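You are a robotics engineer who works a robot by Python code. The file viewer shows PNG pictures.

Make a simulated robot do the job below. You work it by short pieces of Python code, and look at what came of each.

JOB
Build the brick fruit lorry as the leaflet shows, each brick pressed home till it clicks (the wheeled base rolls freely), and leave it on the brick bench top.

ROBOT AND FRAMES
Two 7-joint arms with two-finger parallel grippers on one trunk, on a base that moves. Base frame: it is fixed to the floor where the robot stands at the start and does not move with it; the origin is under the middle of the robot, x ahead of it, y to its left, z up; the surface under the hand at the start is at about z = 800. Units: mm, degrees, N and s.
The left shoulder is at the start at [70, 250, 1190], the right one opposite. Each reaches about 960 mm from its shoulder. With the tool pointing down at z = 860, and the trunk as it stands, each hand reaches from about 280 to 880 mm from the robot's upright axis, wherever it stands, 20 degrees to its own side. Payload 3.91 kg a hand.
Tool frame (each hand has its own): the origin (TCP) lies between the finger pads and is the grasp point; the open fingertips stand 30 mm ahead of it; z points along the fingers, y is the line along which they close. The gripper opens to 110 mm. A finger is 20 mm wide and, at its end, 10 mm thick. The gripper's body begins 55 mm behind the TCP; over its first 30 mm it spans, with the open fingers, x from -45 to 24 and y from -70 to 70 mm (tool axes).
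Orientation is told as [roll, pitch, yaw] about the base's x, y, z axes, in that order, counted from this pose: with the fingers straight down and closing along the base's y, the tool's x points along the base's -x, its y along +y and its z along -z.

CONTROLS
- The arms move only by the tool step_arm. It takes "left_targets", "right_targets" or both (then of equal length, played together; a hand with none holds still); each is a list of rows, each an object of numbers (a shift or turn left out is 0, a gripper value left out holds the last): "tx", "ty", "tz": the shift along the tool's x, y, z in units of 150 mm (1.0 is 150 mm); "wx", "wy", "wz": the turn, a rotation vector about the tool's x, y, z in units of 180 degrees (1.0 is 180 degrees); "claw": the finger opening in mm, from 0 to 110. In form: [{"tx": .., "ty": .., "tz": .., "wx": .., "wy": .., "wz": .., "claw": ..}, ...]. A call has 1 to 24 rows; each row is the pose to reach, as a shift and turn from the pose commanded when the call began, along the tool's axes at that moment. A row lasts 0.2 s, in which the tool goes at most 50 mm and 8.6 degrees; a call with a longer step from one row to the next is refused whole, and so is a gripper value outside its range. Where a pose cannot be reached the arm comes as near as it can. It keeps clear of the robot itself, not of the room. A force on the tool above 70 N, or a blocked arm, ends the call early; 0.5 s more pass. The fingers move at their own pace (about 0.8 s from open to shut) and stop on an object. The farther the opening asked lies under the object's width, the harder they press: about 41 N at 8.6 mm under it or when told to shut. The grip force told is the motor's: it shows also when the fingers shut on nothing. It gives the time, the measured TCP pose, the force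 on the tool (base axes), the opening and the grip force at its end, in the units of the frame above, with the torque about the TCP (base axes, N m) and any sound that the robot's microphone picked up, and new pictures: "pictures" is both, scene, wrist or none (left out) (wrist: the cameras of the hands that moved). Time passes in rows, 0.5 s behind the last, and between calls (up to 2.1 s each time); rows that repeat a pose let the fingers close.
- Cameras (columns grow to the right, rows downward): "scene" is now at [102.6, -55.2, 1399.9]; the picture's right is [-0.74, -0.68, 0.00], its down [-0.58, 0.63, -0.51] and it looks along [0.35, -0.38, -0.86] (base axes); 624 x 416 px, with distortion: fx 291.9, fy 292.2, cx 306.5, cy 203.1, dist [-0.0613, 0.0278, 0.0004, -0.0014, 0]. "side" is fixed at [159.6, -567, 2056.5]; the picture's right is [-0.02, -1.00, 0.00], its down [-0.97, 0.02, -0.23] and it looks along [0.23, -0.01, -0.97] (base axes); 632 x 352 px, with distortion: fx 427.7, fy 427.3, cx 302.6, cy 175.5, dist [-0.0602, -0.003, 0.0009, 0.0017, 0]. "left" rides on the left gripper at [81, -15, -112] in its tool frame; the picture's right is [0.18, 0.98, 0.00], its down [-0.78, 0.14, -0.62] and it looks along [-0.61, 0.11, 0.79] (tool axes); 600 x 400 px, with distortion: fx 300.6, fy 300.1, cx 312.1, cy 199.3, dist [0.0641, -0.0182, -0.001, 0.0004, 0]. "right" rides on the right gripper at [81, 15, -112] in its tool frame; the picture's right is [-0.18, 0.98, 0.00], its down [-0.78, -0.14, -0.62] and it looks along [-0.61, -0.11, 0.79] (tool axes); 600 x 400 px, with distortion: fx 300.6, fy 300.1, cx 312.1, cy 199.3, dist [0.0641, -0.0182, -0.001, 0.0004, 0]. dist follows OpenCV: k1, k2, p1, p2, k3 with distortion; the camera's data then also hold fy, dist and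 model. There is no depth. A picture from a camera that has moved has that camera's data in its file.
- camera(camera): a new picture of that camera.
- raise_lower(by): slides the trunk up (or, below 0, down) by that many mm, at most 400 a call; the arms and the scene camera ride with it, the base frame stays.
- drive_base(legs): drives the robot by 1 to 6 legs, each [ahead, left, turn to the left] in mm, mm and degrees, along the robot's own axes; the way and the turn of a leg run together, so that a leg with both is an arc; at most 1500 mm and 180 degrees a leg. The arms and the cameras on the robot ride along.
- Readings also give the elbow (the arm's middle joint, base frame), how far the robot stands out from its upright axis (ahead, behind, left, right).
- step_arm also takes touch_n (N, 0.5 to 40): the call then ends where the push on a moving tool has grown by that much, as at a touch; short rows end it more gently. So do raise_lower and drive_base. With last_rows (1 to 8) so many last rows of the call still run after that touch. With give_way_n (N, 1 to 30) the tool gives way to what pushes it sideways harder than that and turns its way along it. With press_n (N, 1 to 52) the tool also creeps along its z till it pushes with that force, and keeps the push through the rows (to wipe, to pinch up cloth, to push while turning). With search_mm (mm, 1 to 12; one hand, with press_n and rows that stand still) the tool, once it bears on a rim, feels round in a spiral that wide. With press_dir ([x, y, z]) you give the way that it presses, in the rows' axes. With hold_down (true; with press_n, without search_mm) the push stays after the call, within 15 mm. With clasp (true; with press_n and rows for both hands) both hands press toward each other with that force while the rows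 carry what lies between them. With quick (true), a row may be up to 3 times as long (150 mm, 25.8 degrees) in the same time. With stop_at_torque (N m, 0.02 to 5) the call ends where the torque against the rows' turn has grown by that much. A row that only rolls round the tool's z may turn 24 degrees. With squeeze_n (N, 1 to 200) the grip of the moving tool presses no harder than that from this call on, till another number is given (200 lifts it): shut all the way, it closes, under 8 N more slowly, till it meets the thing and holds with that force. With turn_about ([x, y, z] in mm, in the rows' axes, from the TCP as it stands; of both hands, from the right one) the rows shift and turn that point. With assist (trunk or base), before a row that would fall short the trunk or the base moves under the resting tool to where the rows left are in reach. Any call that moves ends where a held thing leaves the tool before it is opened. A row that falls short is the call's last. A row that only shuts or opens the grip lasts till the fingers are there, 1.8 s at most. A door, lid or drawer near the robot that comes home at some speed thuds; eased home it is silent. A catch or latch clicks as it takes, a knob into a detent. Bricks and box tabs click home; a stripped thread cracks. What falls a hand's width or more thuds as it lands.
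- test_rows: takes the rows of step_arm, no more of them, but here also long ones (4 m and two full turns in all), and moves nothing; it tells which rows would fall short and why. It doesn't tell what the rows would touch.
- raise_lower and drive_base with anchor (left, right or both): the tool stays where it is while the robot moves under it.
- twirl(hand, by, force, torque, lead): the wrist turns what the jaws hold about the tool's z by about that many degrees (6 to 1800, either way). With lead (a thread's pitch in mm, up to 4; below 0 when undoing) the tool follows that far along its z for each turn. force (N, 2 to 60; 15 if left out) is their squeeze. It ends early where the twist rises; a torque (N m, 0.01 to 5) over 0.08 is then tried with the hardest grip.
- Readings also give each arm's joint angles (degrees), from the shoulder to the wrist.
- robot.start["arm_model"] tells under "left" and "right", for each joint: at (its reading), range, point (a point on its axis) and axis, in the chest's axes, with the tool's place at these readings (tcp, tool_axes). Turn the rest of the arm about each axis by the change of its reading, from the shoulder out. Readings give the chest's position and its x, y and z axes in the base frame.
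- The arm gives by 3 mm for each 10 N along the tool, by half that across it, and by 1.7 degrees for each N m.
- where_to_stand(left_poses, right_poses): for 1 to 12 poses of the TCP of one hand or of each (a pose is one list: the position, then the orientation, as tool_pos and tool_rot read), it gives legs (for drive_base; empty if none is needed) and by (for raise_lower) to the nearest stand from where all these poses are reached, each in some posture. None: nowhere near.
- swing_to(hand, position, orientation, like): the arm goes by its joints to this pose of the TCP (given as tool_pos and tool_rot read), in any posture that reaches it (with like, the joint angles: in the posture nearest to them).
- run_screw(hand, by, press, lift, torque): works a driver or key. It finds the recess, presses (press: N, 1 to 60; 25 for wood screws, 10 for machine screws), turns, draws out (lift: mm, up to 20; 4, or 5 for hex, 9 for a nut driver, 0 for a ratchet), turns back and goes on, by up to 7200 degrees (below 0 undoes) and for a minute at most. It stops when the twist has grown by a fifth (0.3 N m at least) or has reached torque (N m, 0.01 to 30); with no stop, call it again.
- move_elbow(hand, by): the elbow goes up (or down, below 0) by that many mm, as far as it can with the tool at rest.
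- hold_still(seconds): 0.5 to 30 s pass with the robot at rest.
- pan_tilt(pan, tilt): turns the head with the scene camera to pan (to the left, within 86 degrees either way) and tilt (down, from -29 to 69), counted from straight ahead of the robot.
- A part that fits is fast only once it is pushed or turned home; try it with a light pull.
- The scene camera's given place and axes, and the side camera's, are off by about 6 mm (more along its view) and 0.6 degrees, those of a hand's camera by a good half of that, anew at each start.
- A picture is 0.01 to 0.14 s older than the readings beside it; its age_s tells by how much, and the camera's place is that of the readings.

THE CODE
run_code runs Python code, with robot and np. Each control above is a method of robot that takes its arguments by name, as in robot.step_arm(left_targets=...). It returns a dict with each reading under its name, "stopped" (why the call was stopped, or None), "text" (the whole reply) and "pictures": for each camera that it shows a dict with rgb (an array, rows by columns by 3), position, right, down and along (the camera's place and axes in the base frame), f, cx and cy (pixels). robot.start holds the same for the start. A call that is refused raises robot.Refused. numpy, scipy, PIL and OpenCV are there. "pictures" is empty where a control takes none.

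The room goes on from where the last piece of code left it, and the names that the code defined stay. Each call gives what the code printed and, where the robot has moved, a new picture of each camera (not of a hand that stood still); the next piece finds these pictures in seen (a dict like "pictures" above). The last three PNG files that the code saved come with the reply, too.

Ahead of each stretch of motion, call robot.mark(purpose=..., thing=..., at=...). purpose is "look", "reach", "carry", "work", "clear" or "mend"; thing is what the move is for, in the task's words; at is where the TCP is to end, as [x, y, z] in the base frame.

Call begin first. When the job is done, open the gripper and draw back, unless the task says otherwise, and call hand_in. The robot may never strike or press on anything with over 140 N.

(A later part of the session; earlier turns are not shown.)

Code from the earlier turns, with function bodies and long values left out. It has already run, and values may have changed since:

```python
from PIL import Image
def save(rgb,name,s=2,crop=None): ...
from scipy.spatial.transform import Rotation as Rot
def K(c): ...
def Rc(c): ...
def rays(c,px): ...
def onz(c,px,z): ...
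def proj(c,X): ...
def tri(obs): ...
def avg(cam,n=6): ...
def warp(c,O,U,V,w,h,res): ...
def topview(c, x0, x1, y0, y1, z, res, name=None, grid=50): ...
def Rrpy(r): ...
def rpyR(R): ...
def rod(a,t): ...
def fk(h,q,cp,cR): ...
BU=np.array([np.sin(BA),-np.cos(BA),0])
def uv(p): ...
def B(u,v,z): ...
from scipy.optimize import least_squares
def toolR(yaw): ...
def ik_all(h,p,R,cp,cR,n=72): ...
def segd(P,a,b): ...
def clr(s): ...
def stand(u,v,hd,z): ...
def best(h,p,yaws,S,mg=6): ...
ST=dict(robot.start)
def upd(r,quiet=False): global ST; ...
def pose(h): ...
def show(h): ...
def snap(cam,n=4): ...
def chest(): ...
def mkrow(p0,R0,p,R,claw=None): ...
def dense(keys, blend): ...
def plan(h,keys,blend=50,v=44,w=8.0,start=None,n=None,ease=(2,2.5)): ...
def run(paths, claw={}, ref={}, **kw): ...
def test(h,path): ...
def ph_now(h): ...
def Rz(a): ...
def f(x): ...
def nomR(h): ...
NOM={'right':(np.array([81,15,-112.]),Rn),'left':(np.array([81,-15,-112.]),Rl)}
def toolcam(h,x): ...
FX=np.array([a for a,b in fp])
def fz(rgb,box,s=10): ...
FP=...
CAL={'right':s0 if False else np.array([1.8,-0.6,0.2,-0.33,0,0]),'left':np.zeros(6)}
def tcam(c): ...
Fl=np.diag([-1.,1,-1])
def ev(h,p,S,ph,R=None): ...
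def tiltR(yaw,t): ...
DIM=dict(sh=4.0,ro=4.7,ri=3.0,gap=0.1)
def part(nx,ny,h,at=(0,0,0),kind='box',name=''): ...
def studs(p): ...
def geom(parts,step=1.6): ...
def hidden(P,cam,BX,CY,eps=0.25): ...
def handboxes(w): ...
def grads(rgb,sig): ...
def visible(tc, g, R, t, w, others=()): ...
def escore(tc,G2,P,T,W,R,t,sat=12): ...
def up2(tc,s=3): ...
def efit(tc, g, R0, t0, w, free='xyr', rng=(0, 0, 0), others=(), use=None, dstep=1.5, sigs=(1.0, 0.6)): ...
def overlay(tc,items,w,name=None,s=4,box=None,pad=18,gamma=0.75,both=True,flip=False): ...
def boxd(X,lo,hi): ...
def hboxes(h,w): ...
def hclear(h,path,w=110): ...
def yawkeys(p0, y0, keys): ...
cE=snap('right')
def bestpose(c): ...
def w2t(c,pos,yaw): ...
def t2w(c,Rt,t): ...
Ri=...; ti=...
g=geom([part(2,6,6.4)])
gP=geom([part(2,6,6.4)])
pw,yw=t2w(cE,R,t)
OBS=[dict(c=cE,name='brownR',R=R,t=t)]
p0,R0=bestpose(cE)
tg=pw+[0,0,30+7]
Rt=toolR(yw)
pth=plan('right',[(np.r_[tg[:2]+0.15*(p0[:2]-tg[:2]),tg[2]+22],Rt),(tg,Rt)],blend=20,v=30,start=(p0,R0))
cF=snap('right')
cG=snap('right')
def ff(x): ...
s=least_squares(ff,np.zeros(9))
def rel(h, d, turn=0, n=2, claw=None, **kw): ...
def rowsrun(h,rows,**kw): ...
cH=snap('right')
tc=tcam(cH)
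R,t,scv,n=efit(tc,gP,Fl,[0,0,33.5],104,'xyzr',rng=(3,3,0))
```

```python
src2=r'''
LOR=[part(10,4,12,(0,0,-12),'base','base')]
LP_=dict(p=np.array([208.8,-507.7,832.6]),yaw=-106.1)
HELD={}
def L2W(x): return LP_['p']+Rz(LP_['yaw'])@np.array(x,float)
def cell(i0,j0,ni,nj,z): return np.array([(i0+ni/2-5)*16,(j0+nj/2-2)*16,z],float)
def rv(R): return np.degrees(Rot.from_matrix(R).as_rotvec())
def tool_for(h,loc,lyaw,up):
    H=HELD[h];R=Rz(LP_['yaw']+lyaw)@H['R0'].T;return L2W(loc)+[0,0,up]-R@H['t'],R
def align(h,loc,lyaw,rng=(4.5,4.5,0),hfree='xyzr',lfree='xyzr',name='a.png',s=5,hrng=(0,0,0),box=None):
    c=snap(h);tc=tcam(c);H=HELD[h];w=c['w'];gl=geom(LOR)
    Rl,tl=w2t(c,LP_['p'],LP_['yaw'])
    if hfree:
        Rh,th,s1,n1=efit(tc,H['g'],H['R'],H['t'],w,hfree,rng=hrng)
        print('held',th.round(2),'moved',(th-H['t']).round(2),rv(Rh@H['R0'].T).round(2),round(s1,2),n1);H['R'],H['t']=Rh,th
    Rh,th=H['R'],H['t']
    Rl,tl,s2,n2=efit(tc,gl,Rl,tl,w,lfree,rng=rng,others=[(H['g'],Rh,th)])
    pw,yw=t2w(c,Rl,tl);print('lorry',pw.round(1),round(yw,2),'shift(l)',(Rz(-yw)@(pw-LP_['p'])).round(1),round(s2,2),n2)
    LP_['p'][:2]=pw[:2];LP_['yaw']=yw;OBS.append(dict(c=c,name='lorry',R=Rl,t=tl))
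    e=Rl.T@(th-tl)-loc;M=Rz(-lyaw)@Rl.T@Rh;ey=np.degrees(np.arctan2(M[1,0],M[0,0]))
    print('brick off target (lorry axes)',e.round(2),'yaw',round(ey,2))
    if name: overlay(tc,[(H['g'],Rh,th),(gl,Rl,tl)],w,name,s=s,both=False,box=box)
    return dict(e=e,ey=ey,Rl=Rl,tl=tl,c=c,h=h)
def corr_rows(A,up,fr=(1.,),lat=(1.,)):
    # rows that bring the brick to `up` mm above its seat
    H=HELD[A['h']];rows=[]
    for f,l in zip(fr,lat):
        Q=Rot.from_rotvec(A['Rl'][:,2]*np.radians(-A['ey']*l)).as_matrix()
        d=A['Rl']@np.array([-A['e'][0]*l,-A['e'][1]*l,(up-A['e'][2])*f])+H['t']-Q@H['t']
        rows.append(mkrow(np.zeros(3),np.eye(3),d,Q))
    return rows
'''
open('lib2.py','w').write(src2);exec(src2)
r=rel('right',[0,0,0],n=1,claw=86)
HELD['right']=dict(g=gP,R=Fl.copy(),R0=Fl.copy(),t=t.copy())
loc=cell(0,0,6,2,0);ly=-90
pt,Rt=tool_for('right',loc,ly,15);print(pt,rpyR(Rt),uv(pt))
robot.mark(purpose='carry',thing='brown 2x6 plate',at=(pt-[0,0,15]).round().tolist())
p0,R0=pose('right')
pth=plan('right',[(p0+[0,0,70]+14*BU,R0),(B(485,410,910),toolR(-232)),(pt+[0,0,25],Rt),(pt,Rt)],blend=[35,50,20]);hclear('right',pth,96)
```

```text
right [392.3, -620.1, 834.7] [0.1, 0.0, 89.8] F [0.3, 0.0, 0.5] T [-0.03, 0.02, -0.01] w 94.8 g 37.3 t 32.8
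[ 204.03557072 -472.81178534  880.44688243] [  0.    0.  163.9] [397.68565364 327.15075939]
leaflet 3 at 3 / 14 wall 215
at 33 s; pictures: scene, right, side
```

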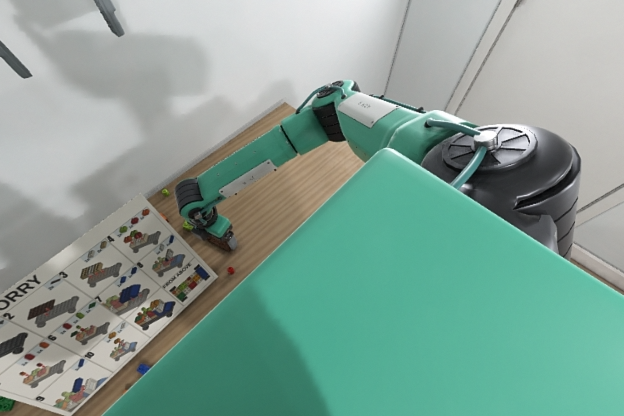

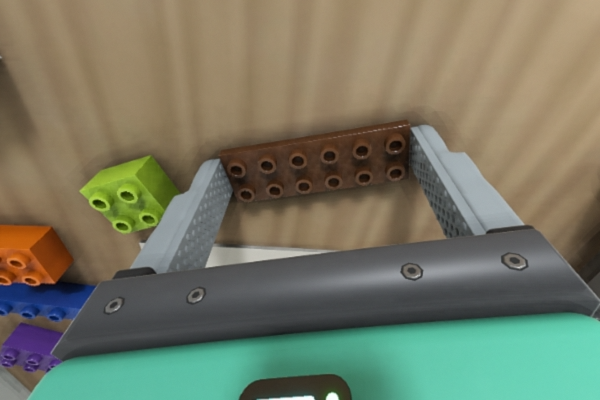

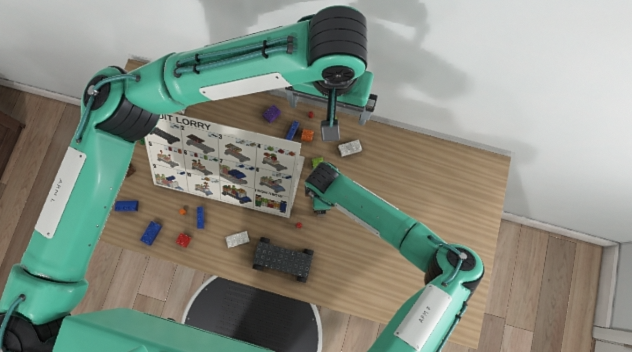

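```python
pth=plan('right',[(p0+[0,0,62]+30*BU,R0),(B(505,410,910),toolR(-235)),(pt+[0,0,25],Rt),(pt,Rt)],blend=[25,50,20]);hclear('right',pth,96)
r=run({'right':pth})
A=align('right',loc,ly)
```

```text
leaflet 17 at 0 / 14 wall 215
["right joints allow a turn about the tool's z of: [110.0, -310.0]"]
right [202.4, -471.2, 879.8] [-0.1, 0.1, 164.1] F [0.8, -0.9, 0.3] w 94.8 g 37.2 q [59.1, 22.4, -112.8, 119.0, -133.2, 77.5, 107.2] el [190.3, -826.8, 1163.4] chest [-68.5, -349.2, 1363.3] t 36.0
held [-2.   -0.13 33.69] moved [-0.26 -0.33  0.85] [0.   0.   0.07] 2.06 542
lorry [ 209.6 -509.8  832.6] -105.88 shift(l) [1.8 1.3 0. ] 2.11 997
brick off target (lorry axes) [-3.15 -3.32 13.14] yaw -0.17
at 36 s; pictures: scene, right, side, a.png
```

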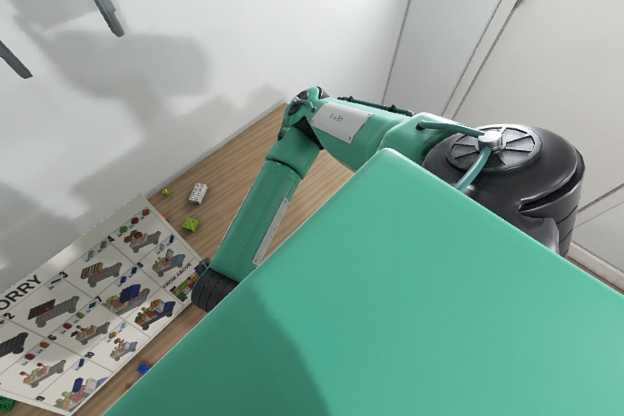

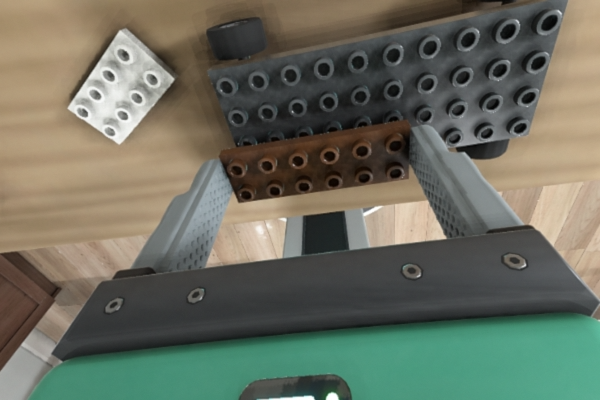

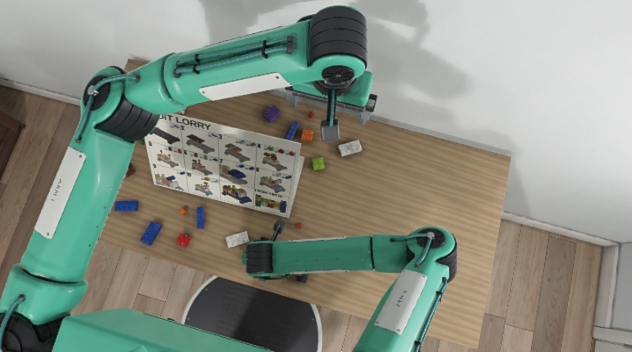

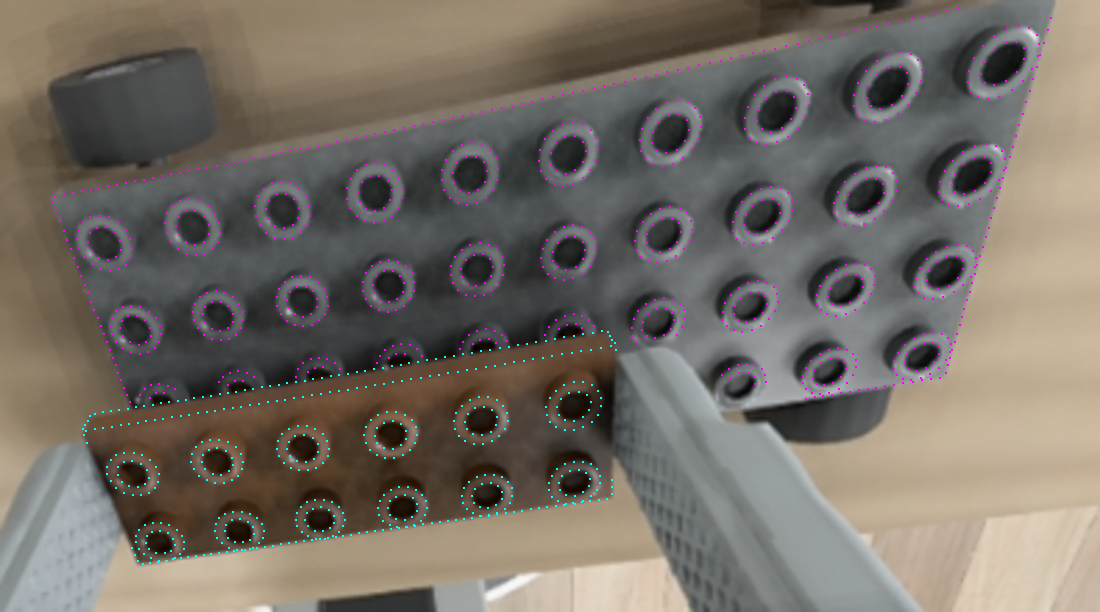

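```python
r=rowsrun('right',corr_rows(A,6.0,(0.5,1),(0.9,1)))
A=align('right',loc,ly,rng=(0,0,0))
```

```text
right [205.0, -476.3, 871.7] [-0.1, 0.1, 164.0] F [0.5, -0.3, 1.1] T [0.01, -0.01, 0.02] w 94.8 g 37.6 t 36.8
held [-1.82 -0.1  33.43] moved [ 0.18  0.02 -0.27] [0.   0.   0.08] 2.05 543
lorry [ 210.4 -510.1  832.1] -105.9 shift(l) [ 0.1  0.8 -0.5] 2.08 891
brick off target (lorry axes) [1.29 0.   6.47] yaw -0.21
at 37 s; pictures: scene, right, side, a.png
```

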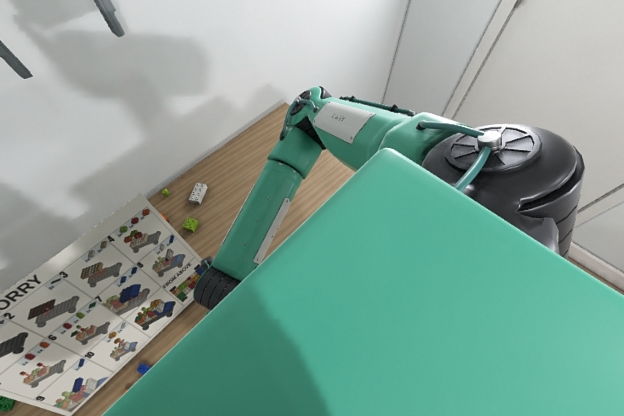

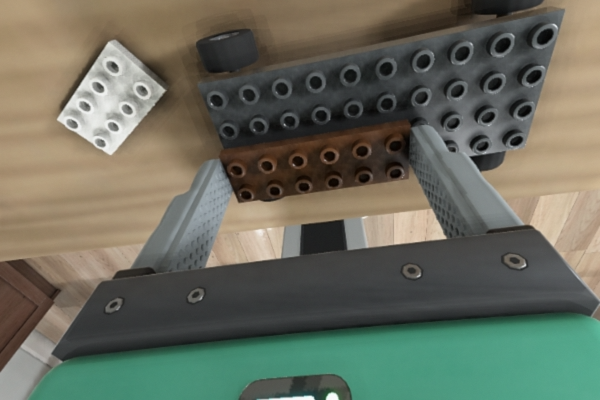

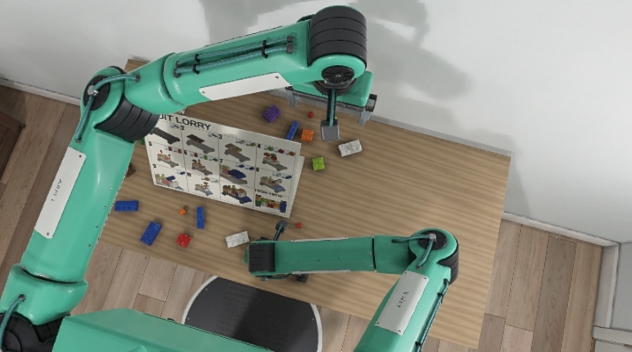

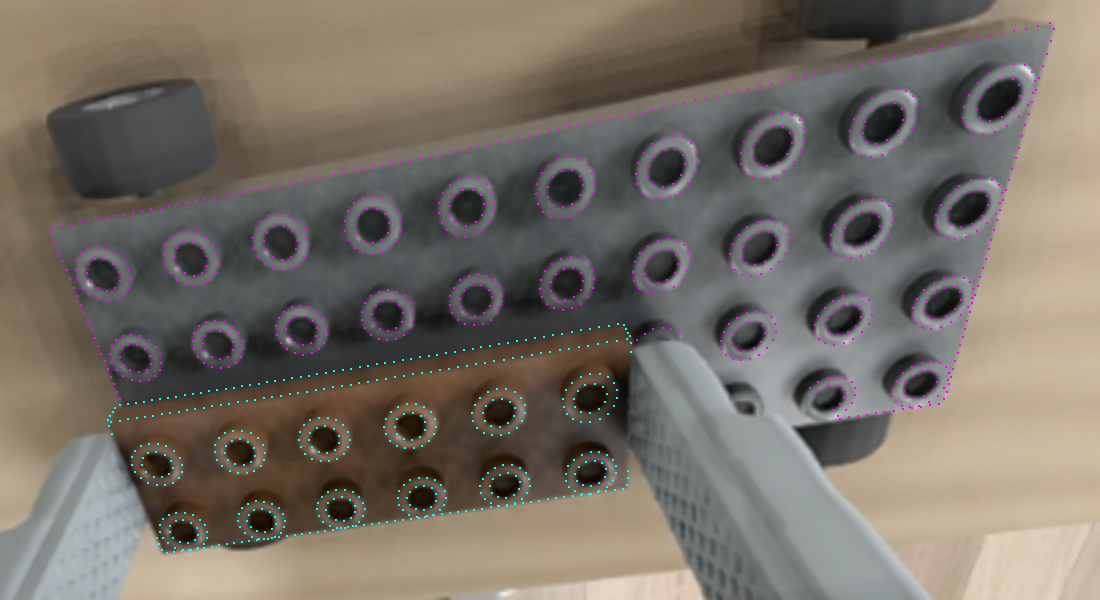

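```python
r=rowsrun('right',corr_rows(A,0.0,(0.1,0.35,0.6,0.85,1.0),(1,1,1,1,1)),touch_n=6)
A=align('right',loc,ly,rng=(0,0,0),hfree='xyzabr')
```

```text
STOPPED: stopped in row 5 (right hand): the force on the tool changed by as much as was asked; the commanded pose now lies on the row's line, as far along as the tool got
right [205.9, -474.2, 867.8] [-0.1, 0.0, 164.4] F [1.4, -0.4, 0.0] T [-0.04, 0.01, 0.06] w 94.8 g 37.0 t 38.5
held [-1.89 -0.15 33.51] moved [-0.07 -0.05  0.08] [ 0.47 -0.04  0.3 ] 2.06 542
lorry [ 210.4 -509.5  831.5] -105.67 shift(l) [-0.6 -0.1 -1.1] 2.13 890
brick off target (lorry axes) [-0.12 -0.18  3.26] yaw -0.21
at 39 s; pictures: scene, right, side, a.png
```

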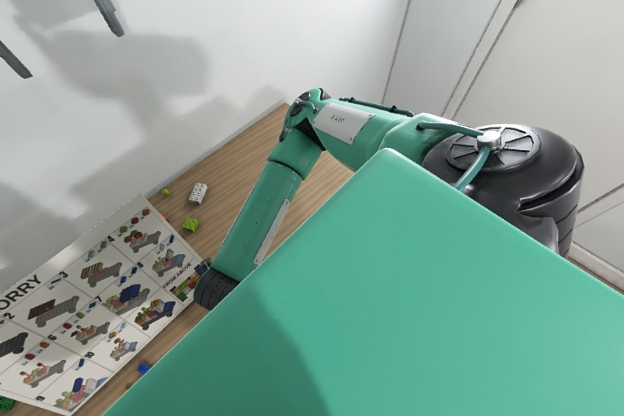

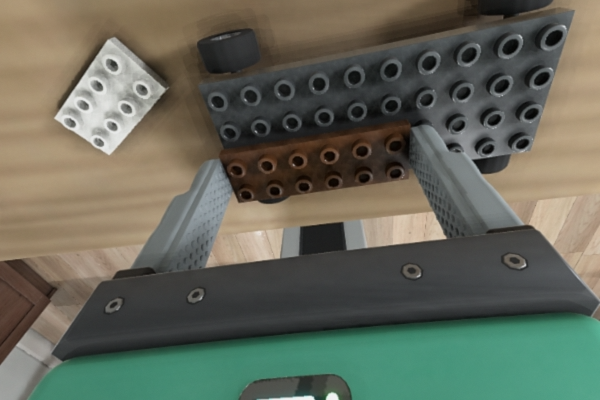

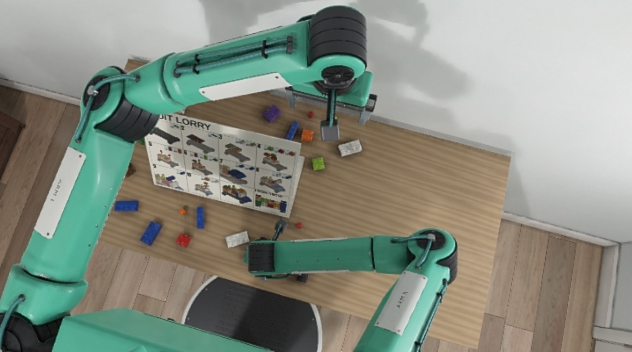

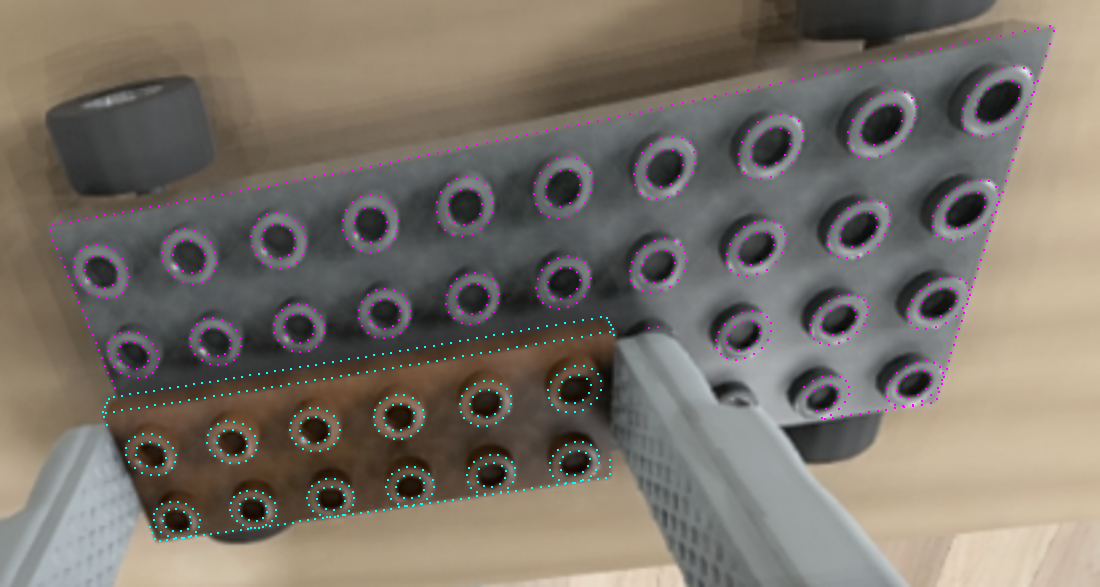

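```python
robot.mark(purpose='work',thing='brown 2x6 plate',at=(pose('right')[0]-[0,0,3]).round().tolist())
r=rowsrun('right',[dict(tz=0)]*5,press_n=35);print(r['text'])
A=align('right',loc,ly,rng=(0,0,0),hfree='xyzabr')
```

```text
right [205.1, -472.6, 866.6] [0.1, 0.2, 164.3] F [-0.6, -0.3, 33.2] T [-0.33, 0.14, -0.08] w 95.0 g 37.8 t 39.9
time_s: 39.9
left_tool_pos: [438.4, -614.8, 1389.9]
left_tool_rot: [0.1, 0.1, -16.5]
left_contact_force: [0.1, 0.0, -0.2]
left_mean force: [0.0, 0.27, -0.07]
left_wrist_torque: [0.02, -0.01, -0.01]
left_width: 110.2
left_grasp_force: 0.1
left_joint angles: [97.0, -3.2, -65.0, 71.7, 89.0, -115.6, 76.3]
left_elbow: [431.8, -279.8, 1421.6]
right_tool_pos: [205.1, -472.6, 866.6]
right_tool_rot: [0.1, 0.2, 164.3]
right_contact_force: [-0.6, -0.3, 33.2]
right_mean force: [-0.58, 0.06, 22.91]
right_wrist_torque: [-0.33, 0.14, -0.08]
right_width: 95.0
right_grasp_force: 37.8
right_joint angles: [58.1, 22.5, -112.9, 116.9, -133.8, 76.3, 105.5]
right_elbow: [186.9, -825.8, 1157.4]
right joints allow a turn about the tool's z of: [110.0, -300.0]
trunk travel left (down, up): [-800.0, 140.0]
robot x, y, heading: [-72.1, -347.8, -16.5]
stands out: [614.0, 290.0, 313.0, 462.0]
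chest position: [-69.6, -349.6, 1365.5]
chest axes: [[0.9591, -0.2831, -0.0022], [0.2831, 0.9591, 0.0004], [0.002, -0.0011, 1.0]]
head pan, tilt: [-47.4, 59.0]
held [-2.02 -0.18 31.58] moved [-0.13 -0.02 -1.93] [ 0.42 -2.66  0.25] 2.1 542
lorry [ 210.8 -507.3  832. ] -105.69 shift(l) [-2.1 -0.2 -0.6] 2.13 887
brick off target (lorry axes) [-0.12 -0.31  2.4 ] yaw -0.18
at 40 s; pictures: scene, side, a.png
```

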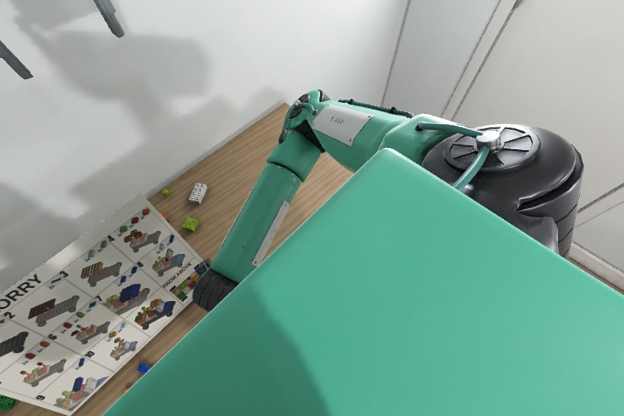

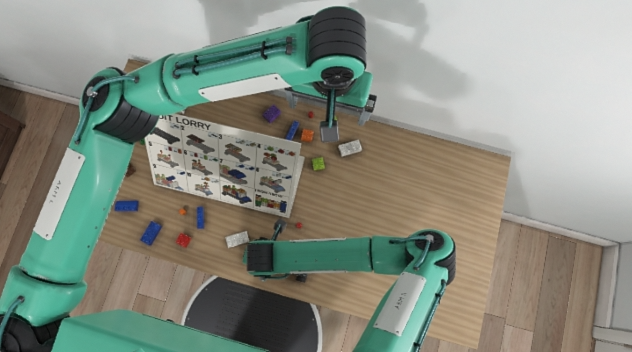

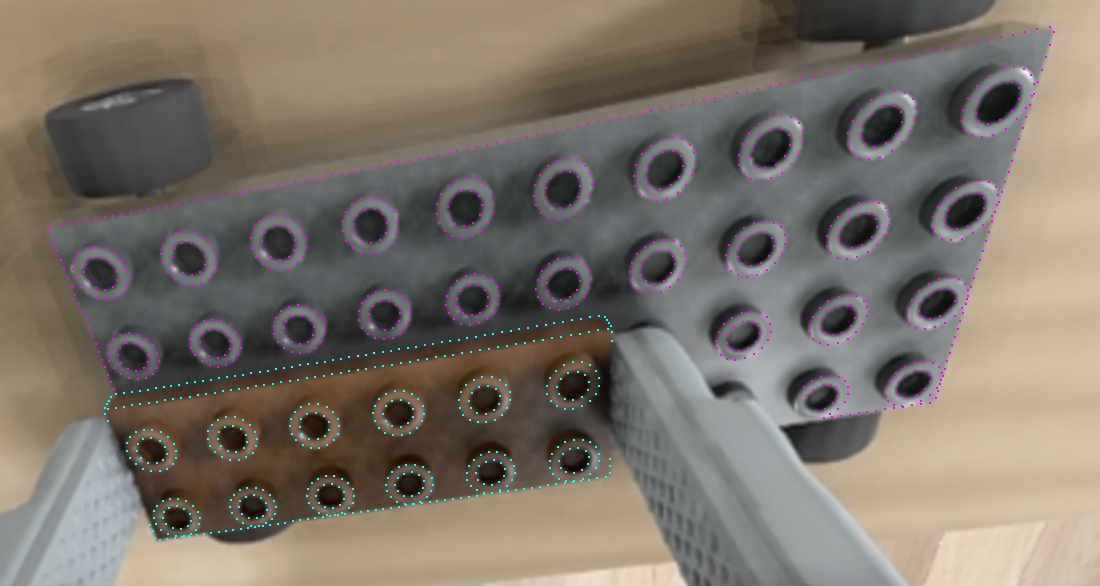

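```python
def T_(x=0,y=0,z=0,claw=None,wz=0):
    d=dict(tx=x/150,ty=y/150,tz=z/150,wz=wz/180)
    if claw is not None: d['claw']=claw
    return d
r=rowsrun('right',[T_(claw=102),T_(-1,0,-8,102),T_(-2,0,-13,102),T_(-2,0,-13,70)])
c=snap('right');tc=tcam(c);w=c['w']
Rl,tl,s2,n2=efit(tc,geom(LOR),*w2t(c,LP_['p'],LP_['yaw']),w,'xyzr',rng=(3,3,0),others=[(gP,Fl,np.array([0,0,44.]))])
Rh,th,s1,n1=efit(tc,gP,Rl@Rz(ly),tl+Rl@(loc+[0,0,2.4]),w,'xyzabr')
print(tl,th,Rl.T@(th-tl)-loc,rv(Rz(-ly)@Rl.T@Rh))
overlay(tc,[(gP,Rh,th),(geom(LOR),Rl,tl)],w,'a.png',s=5,both=False)
```

```text
right [202.2, -473.8, 866.8] [0.2, 0.3, 164.7] F [-0.3, -0.1, -0.3] T [0.02, 0.0, -0.03] w 94.6 g 41.3 t 42.2
[16.38010918 32.12195377 34.40449687] [ 0.44885303 -0.08224766 31.5598642 ] [-0.08680966 -0.19343083  2.6864272 ] [-0.46047168 -2.71722061 -0.22469111]
at 42 s; pictures: scene, right, side, a.png
```

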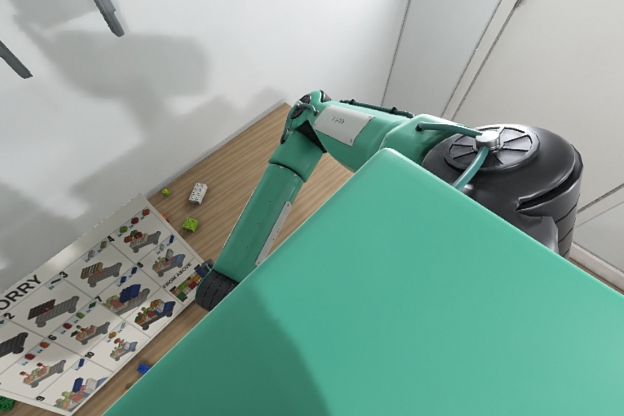

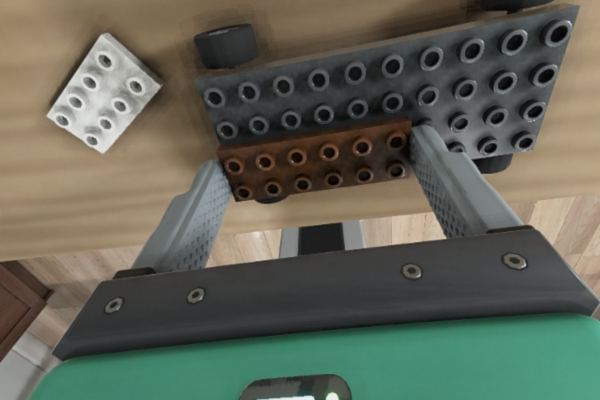

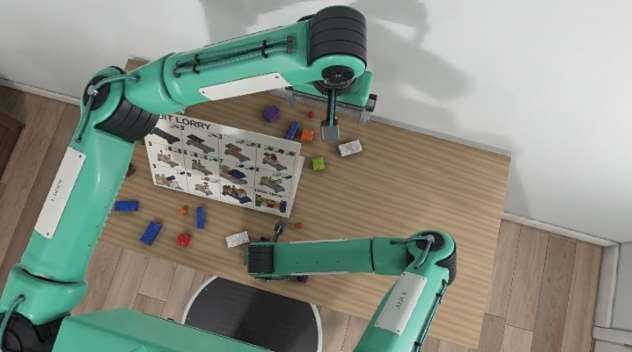

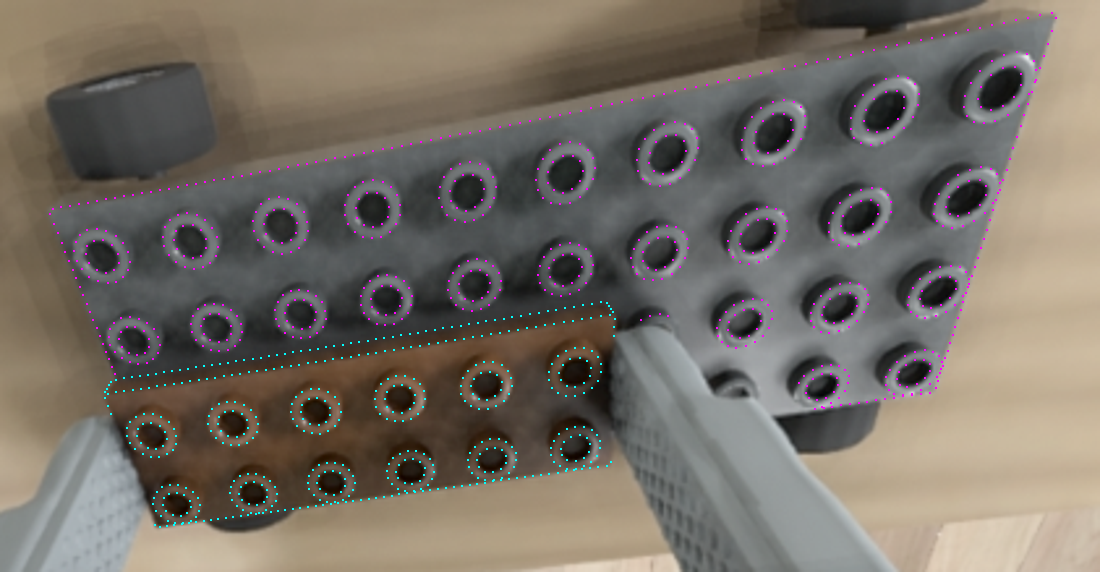

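```python
robot.mark(purpose='mend',thing='brown 2x6 plate',at=(pose('right')[0]+[0,0,12]).round().tolist())
r=rowsrun('right',[T_(claw=102),T_(0,0,-8,102),T_(0.4,0,-13,102),T_(0.4,0,-13,70)])
c=snap('right');tc=tcam(c);w=c['w']
Rl,tl,s2,n2=efit(tc,geom(LOR),*w2t(c,LP_['p'],LP_['yaw']),w,'xyzr',rng=(3,3,0),others=[(gP,Fl,np.array([0,0,44.]))])
Rh,th,s1,n1=efit(tc,gP,Rl@Rz(ly),tl+Rl@(loc+[0,0,2.4]),w,'xyzabr')
print(tl,th,Rl.T@(th-tl)-loc,rv(Rz(-ly)@Rl.T@Rh))
overlay(tc,[(gP,Rh,th),(geom(LOR),Rl,tl)],w,'a.png',s=5,both=False)
```

```text
right [203.4, -474.3, 879.9] [0.0, 0.2, 164.4] F [-0.3, 0.3, -0.1] T [0.0, -0.01, -0.02] w 69.3 g 0.0 t 44.0
[15.12951459 32.47150081 48.19204594] [-0.91145055  0.23596361 45.69730104] [-0.107241   -0.30412598  2.44268803] [-0.45014196 -2.90063508 -0.17953356]
at 44 s; pictures: scene, right, side, a.png
```

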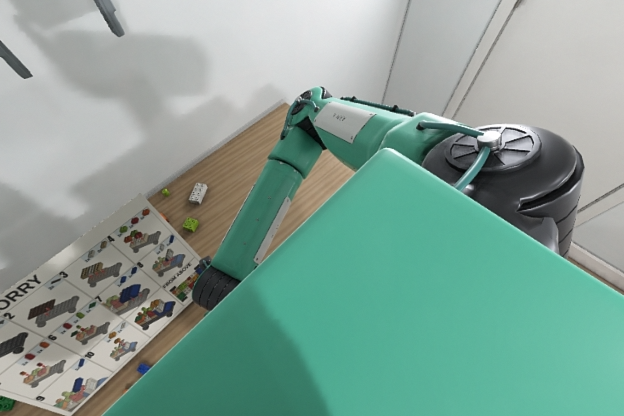

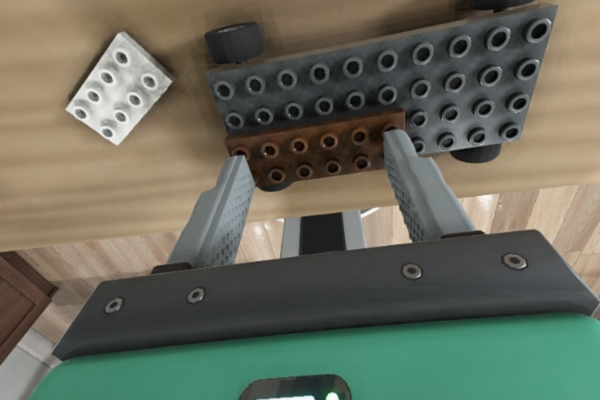

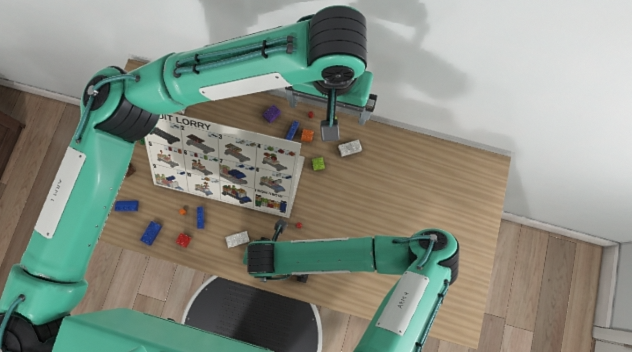

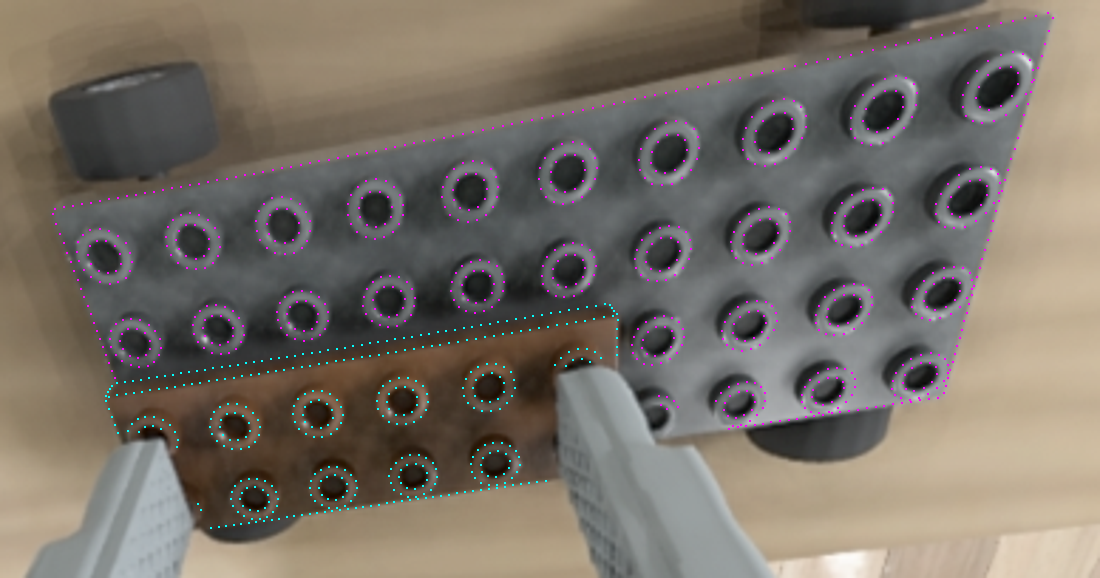

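```python
robot.mark(purpose='work',thing='brown 2x6 plate',at=(pose('right')[0]-[0,0,7]).round().tolist())
r=rowsrun('right',[dict(tz=0)]*6,press_n=50)
def check(h,g,loc,ly,up=0.,name='a.png',free='xyzabr',s=5):
    c=snap(h);tc=tcam(c);w=c['w'];gl=geom(LOR);Rl,tl=w2t(c,LP_['p'],LP_['yaw'])
    Rl,tl,s2,n2=efit(tc,gl,Rl,tl,w,'xyzr',rng=(4.5,3,0),others=[(g,Rl@Rz(ly),tl+Rl@(loc+[0,0,up]))])
    Rh,th,s1,n1=efit(tc,g,Rl@Rz(ly),tl+Rl@(loc+[0,0,up]),w,free,others=[(gl,Rl,tl)])
    pw,yw=t2w(c,Rl,tl);print('lorry',pw.round(1),round(yw,2),'shift',(Rz(-yw)@(pw-LP_['p'])).round(1),'| brick in tool',th.round(1),'off seat',(Rl.T@(th-tl)-loc).round(2),rv(Rz(-ly)@Rl.T@Rh).round(2))
    LP_['p'][:2]=pw[:2];LP_['yaw']=yw
    if name: overlay(tc,[(g,Rh,th),(gl,Rl,tl)],w,name,s=s,both=False)
    return Rh,th
_=check('right',gP,loc,ly,1.)
```

```text
['heard: click']
right [204.6, -470.8, 872.9] [0.1, 0.2, 164.5] F [-1.5, 0.5, 49.5] T [-0.25, 0.27, -0.12] w 69.3 g 0.1 t 45.5
lorry [ 211.9 -506.3  832.1] -106.05 shift [-1.3  0.7 -0.5] | brick in tool [ 0.2 -0.4 40.9] off seat [-0.13 -0.38 -0.57] [-0.28  0.03 -0.03]
at 46 s; pictures: scene, right, side, a.png
```

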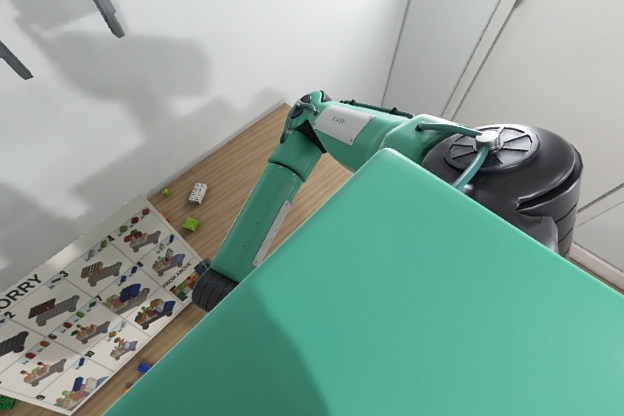

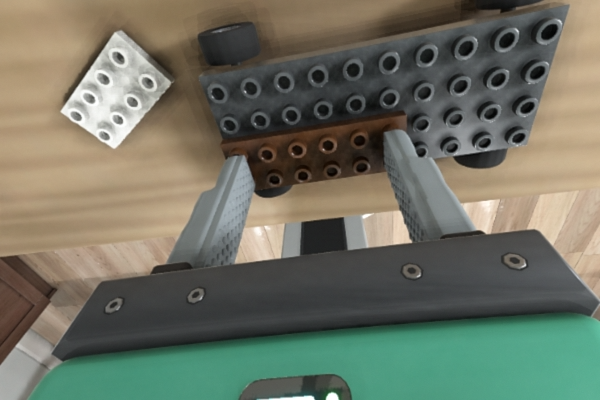

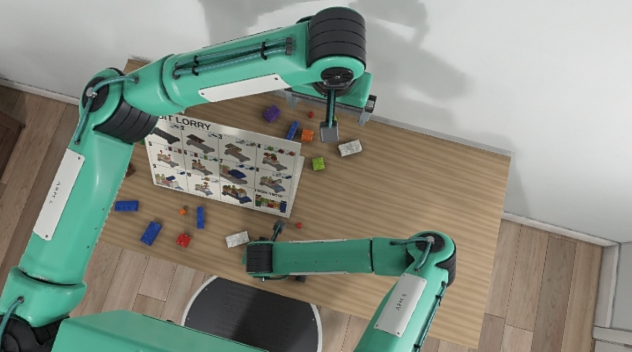

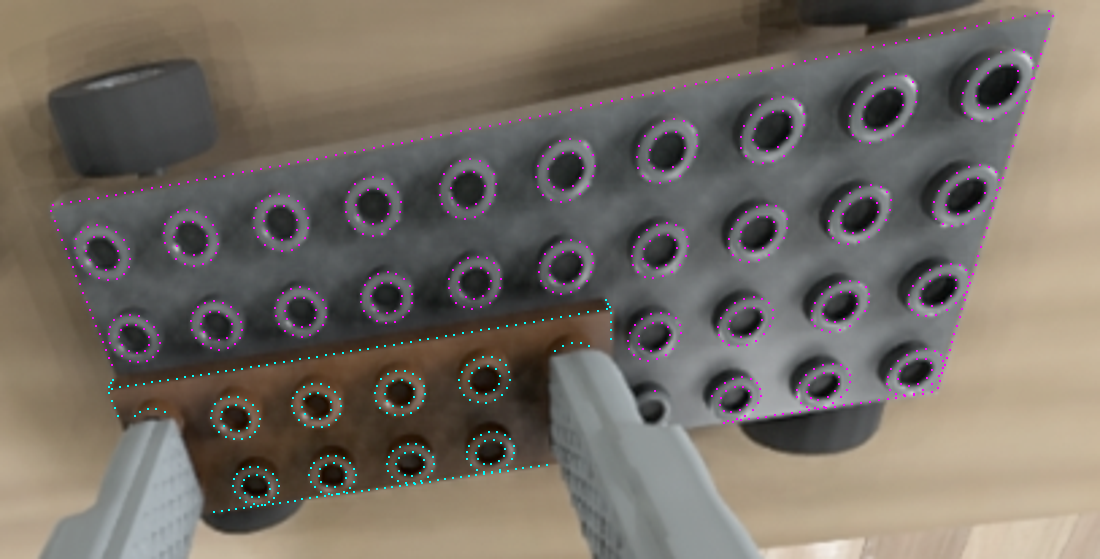

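```python
src3=r'''
ZT=800.7
def cmdpose(h):
    p,R=pose(h);F=ST[h+'_contact_force'][2]
    return (p-[0,0,0.3*F] if F>4 else p),R
def seat(p,loc,lyaw):
    q=dict(p);q['at']=np.array(loc,float)
    if abs(round(lyaw/90))%2: q['nx'],q['ny']=p['ny'],p['nx']
    LOR.append(q)
def look(h,p,pos,yaw,rng=(9,9,9),free='xyzr',name='a.png',s=6):
    c=snap(h);tc=tcam(c);g=geom([p]);R,t=w2t(c,[pos[0],pos[1],ZT],yaw)
    R,t,scv,n=efit(tc,g,R,t,c['w'],free,rng=rng);pw,yw=t2w(c,R,t)
    print('brick in tool',t.round(2),'world',pw.round(1),round(yw,2),'score',round(scv,2),n)
    OBS.append(dict(c=c,name=p['name'],R=R,t=t))
    if name: overlay(tc,[(g,R,t)],c['w'],name,s=s,both=False,pad=25)
    return dict(h=h,c=c,g=g,R=R,t=t,p=p,pw=pw,yw=yw)
def grab(Lk,tip,claw,off=(0,0),R0=None,v=26):
    # tip: fingertip height over the brick's underside; R0: brick axes in the tool frame once held
    h=Lk['h'];R0=Fl.copy() if R0 is None else R0
    Q=Lk['R']@R0.T;th=R0@np.array([-off[0],-off[1],-tip])+[0,0,30];d=Lk['t']-Q@th
    up=Lk['R'][:,2];hgt=-d@up;mid=d+up*min(24,hgt*0.5)
    pth=plan(h,[(mid,Q),(d,Q)],blend=12,v=v,start=(np.zeros(3),np.eye(3)))
    p0,Rw=pose(h);hclear(h,[(p0+Rw@p,Rw@R) for p,R in pth],ST[h+'_width'])
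    rows=[mkrow(np.zeros(3),np.eye(3),p,R) for p,R in pth]
    if claw is not None: rows.append(dict(rows[-1],claw=claw))
    r=rowsrun(h,rows);HELD[h]=dict(g=Lk['g'],R=R0.copy(),R0=R0.copy(),t=th,p=Lk['p']);return r
def heldfit(h,free='xyzr',rng=(3,1.5,0),name='b.png'):
    c=snap(h);tc=tcam(c);H=HELD[h];R,t,scv,n=efit(tc,H['g'],H['R'],H['t'],c['w'],free,rng=rng)
    print('held',t.round(2),'moved',(t-H['t']).round(2),rv(R@H['R0'].T).round(2),round(scv,2),n);H['R'],H['t']=R,t
    if name: overlay(tc,[(H['g'],R,t)],c['w'],name,s=5,both=False,pad=25)
'''
open('lib3.py','w').write(src3);exec(src3)
seat(part(2,6,6.4,name='brown1'),loc,ly)
p0,R0=cmdpose('right');pm=pose('right')[0]
WH=np.array([537,-718,0.]);wy=-168.8
pth=plan('right',[(pm+[0,0,50],R0),(B(500,430,925),toolR(-188)),(WH+[0,0,895],toolR(wy))],blend=[25,70],start=(p0,R0))
hclear('right',pth,84);hclear('right',[(WH+[0,0,838],toolR(wy))],84);print([uv(p).round().tolist()+[round(p[2])] for p,R in pth])
```

```text
leaflet 23 at 7 / 13 wall 4
leaflet 114 at 0 / 1 wall 4
[[396.0, 327.0, 874], [398.0, 329.0, 912], [426.0, 357.0, 924], [457.0, 388.0, 924], [483.0, 423.0, 923], [501.0, 462.0, 921], [511.0, 505.0, 917], [517.0, 548.0, 913], [523.0, 591.0, 908], [529.0, 634.0, 904], [535.0, 677.0, 899], [539.0, 705.0, 896], [541.0, 715.0, 895]]
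at 46 s; pictures: none, as the robot has not moved
```

```python
wy=-258.8
pth=plan('right',[(pm+[0,0,50],R0),(B(520,420,925),toolR(-225)),(WH+[0,0,890],toolR(wy))],blend=[25,70],start=(p0,R0))
hclear('right',pth,70);hclear('right',[(WH+[0,0,838],toolR(wy))],70)
robot.mark(purpose='reach',thing='white 2x4 brick',at=[537,-718,839])
r=run({'right':pth},claw={'right':[70,70,54]},ref={'right':(p0,R0)})
pW=part(4,2,19.2,name='white')
Lk=look('right',pW,WH,wy)
```

```text
leaflet 28 at 8 / 14 wall 49
leaflet 114 at 0 / 1 wall 49
["right joints allow a turn about the tool's z of: [70.0, -270.0]"]
right [533.9, -722.2, 887.0] [0.3, -0.4, 101.3] F [0.3, -0.2, 0.4] w 53.8 g 0.1 q [65.2, 24.4, -90.3, 61.9, -105.3, 70.3, 102.4] el [204.5, -843.1, 1207.9] chest [-66.0, -350.6, 1364.5] t 48.9
brick in tool [-3.64 -3.59 84.17] world [ 536.4 -717.9  801.7] 104.99 score 2.27 439
at 49 s; pictures: scene, right, side, a.png
```

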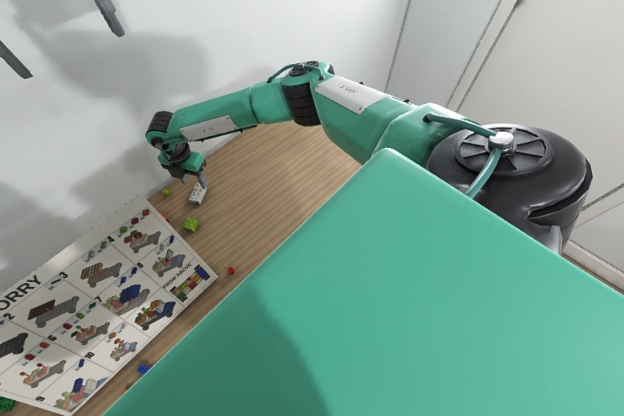

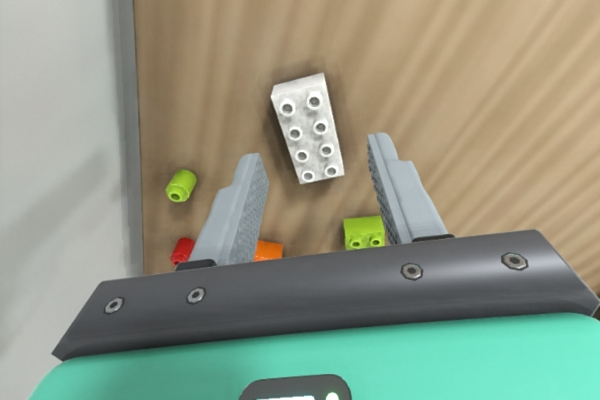

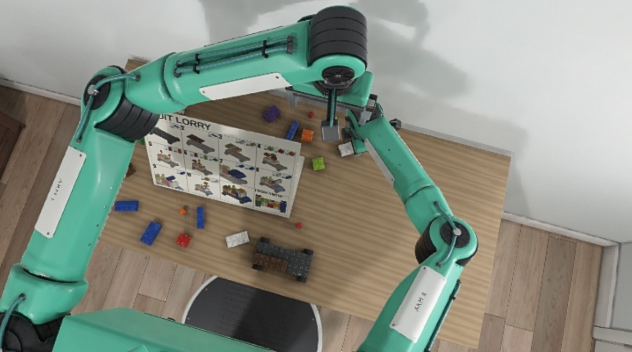

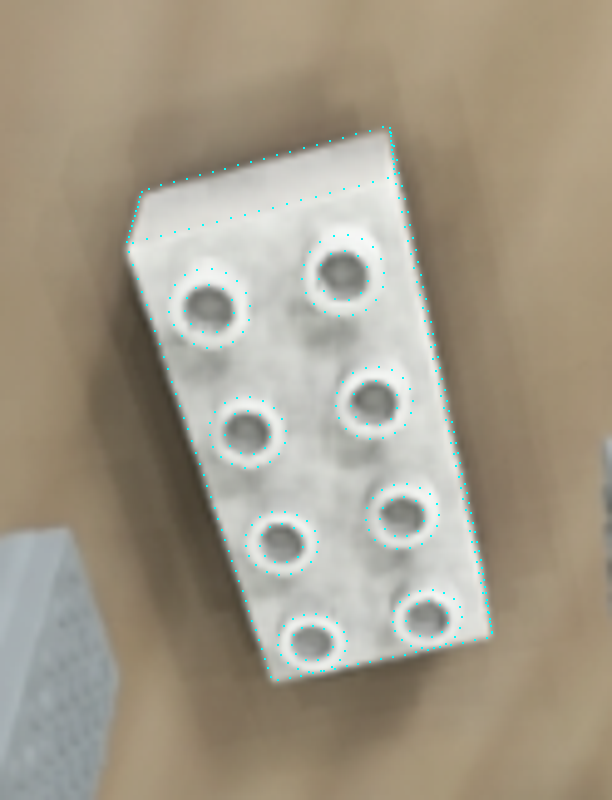

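```python
r=grab(Lk,8.5,18)
heldfit('right',name=None)
p0,R0=pose('left');print(uv(p0))
BLp=np.array([510,-26,890.]);by=-60
pth=plan('left',[(B(-60,500,1170),toolR(-50)),(B(-125,490,1020),toolR(by)),(BLp,toolR(by))],blend=[110,60],v=48)
hclear('left',pth);hclear('left',[(BLp-[0,0,57],toolR(by))]);test('left',pth);print(len(pth))
```

```text
leaflet 115 at 2 / 4 wall 51
right [537.6, -717.3, 838.3] [-0.1, 0.2, 104.7] F [0.6, -0.2, 0.0] T [-0.01, -0.01, -0.03] w 30.9 g 40.5 t 51.0
held [-0.88 -0.05 38.03] moved [-0.88 -0.05 -0.47] [0.   0.   1.23] 2.16 349
[469.34308636 592.7019886 ]
leaflet 56 at 19 / 20 wall 198
leaflet 38 at 0 / 1 wall 259
every row is in reach
20
at 51 s; pictures: scene, right, side
```

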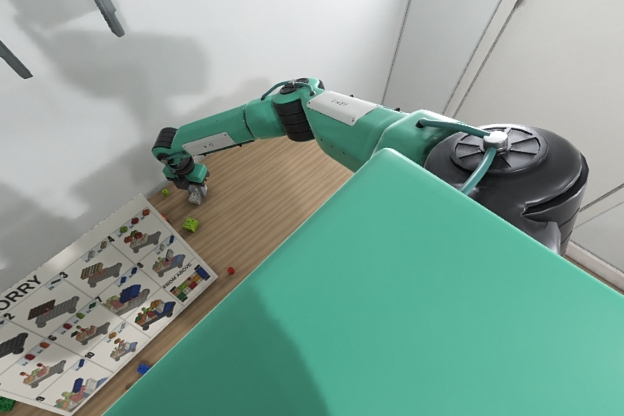

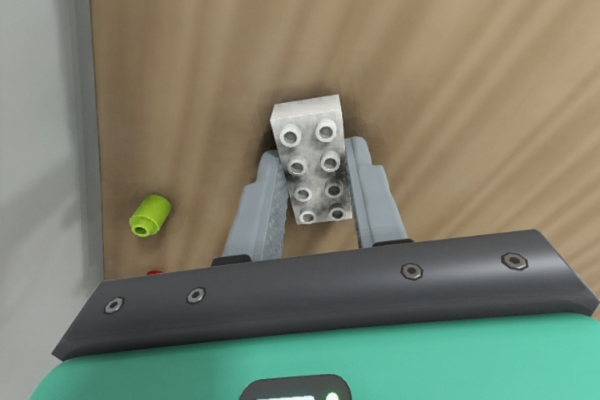

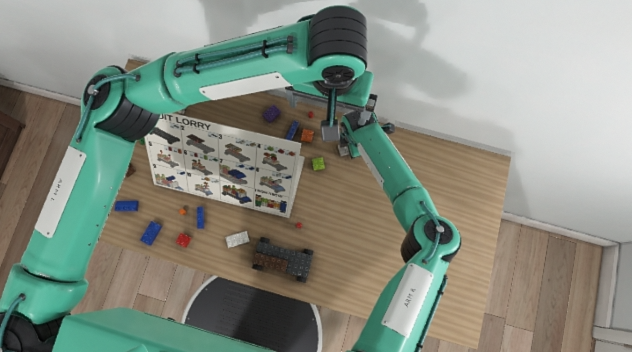

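```python
robot.mark(purpose='reach',thing='second brown 2x6 plate',at=[510,-26,834])
r=run({'left':pth})
print(ph_now('left'))
pB=part(2,6,6.4,name='brown2')
Lk=look('left',pB,BLp,by,rng=(12,12,9))
k=Lk['c']['rgb']
Image.fromarray(np.concatenate([fz(k,(135,100,215,170)),fz(k,(395,140,475,210))],1)).save('b.png')
```

```text
["left joints allow a turn about the tool's z of: [160.0, -180.0]"]
left [510.1, -23.5, 892.9] [0.1, 0.0, -59.9] F [-0.6, -0.1, -0.4] w 110.2 g 0.1 q [61.1, 71.7, -98.0, 98.7, 73.3, -56.9, -10.7] el [292.7, 195.5, 1290.4] chest [-66.8, -346.5, 1364.3] t 56.2
(np.float64(71.0), 155)
brick in tool [ 7.81 -2.76 86.88] world [504.2 -17.3 805.3] -53.0 score 1.65 571
at 56 s; pictures: scene, left, side, a.png, b.png
```

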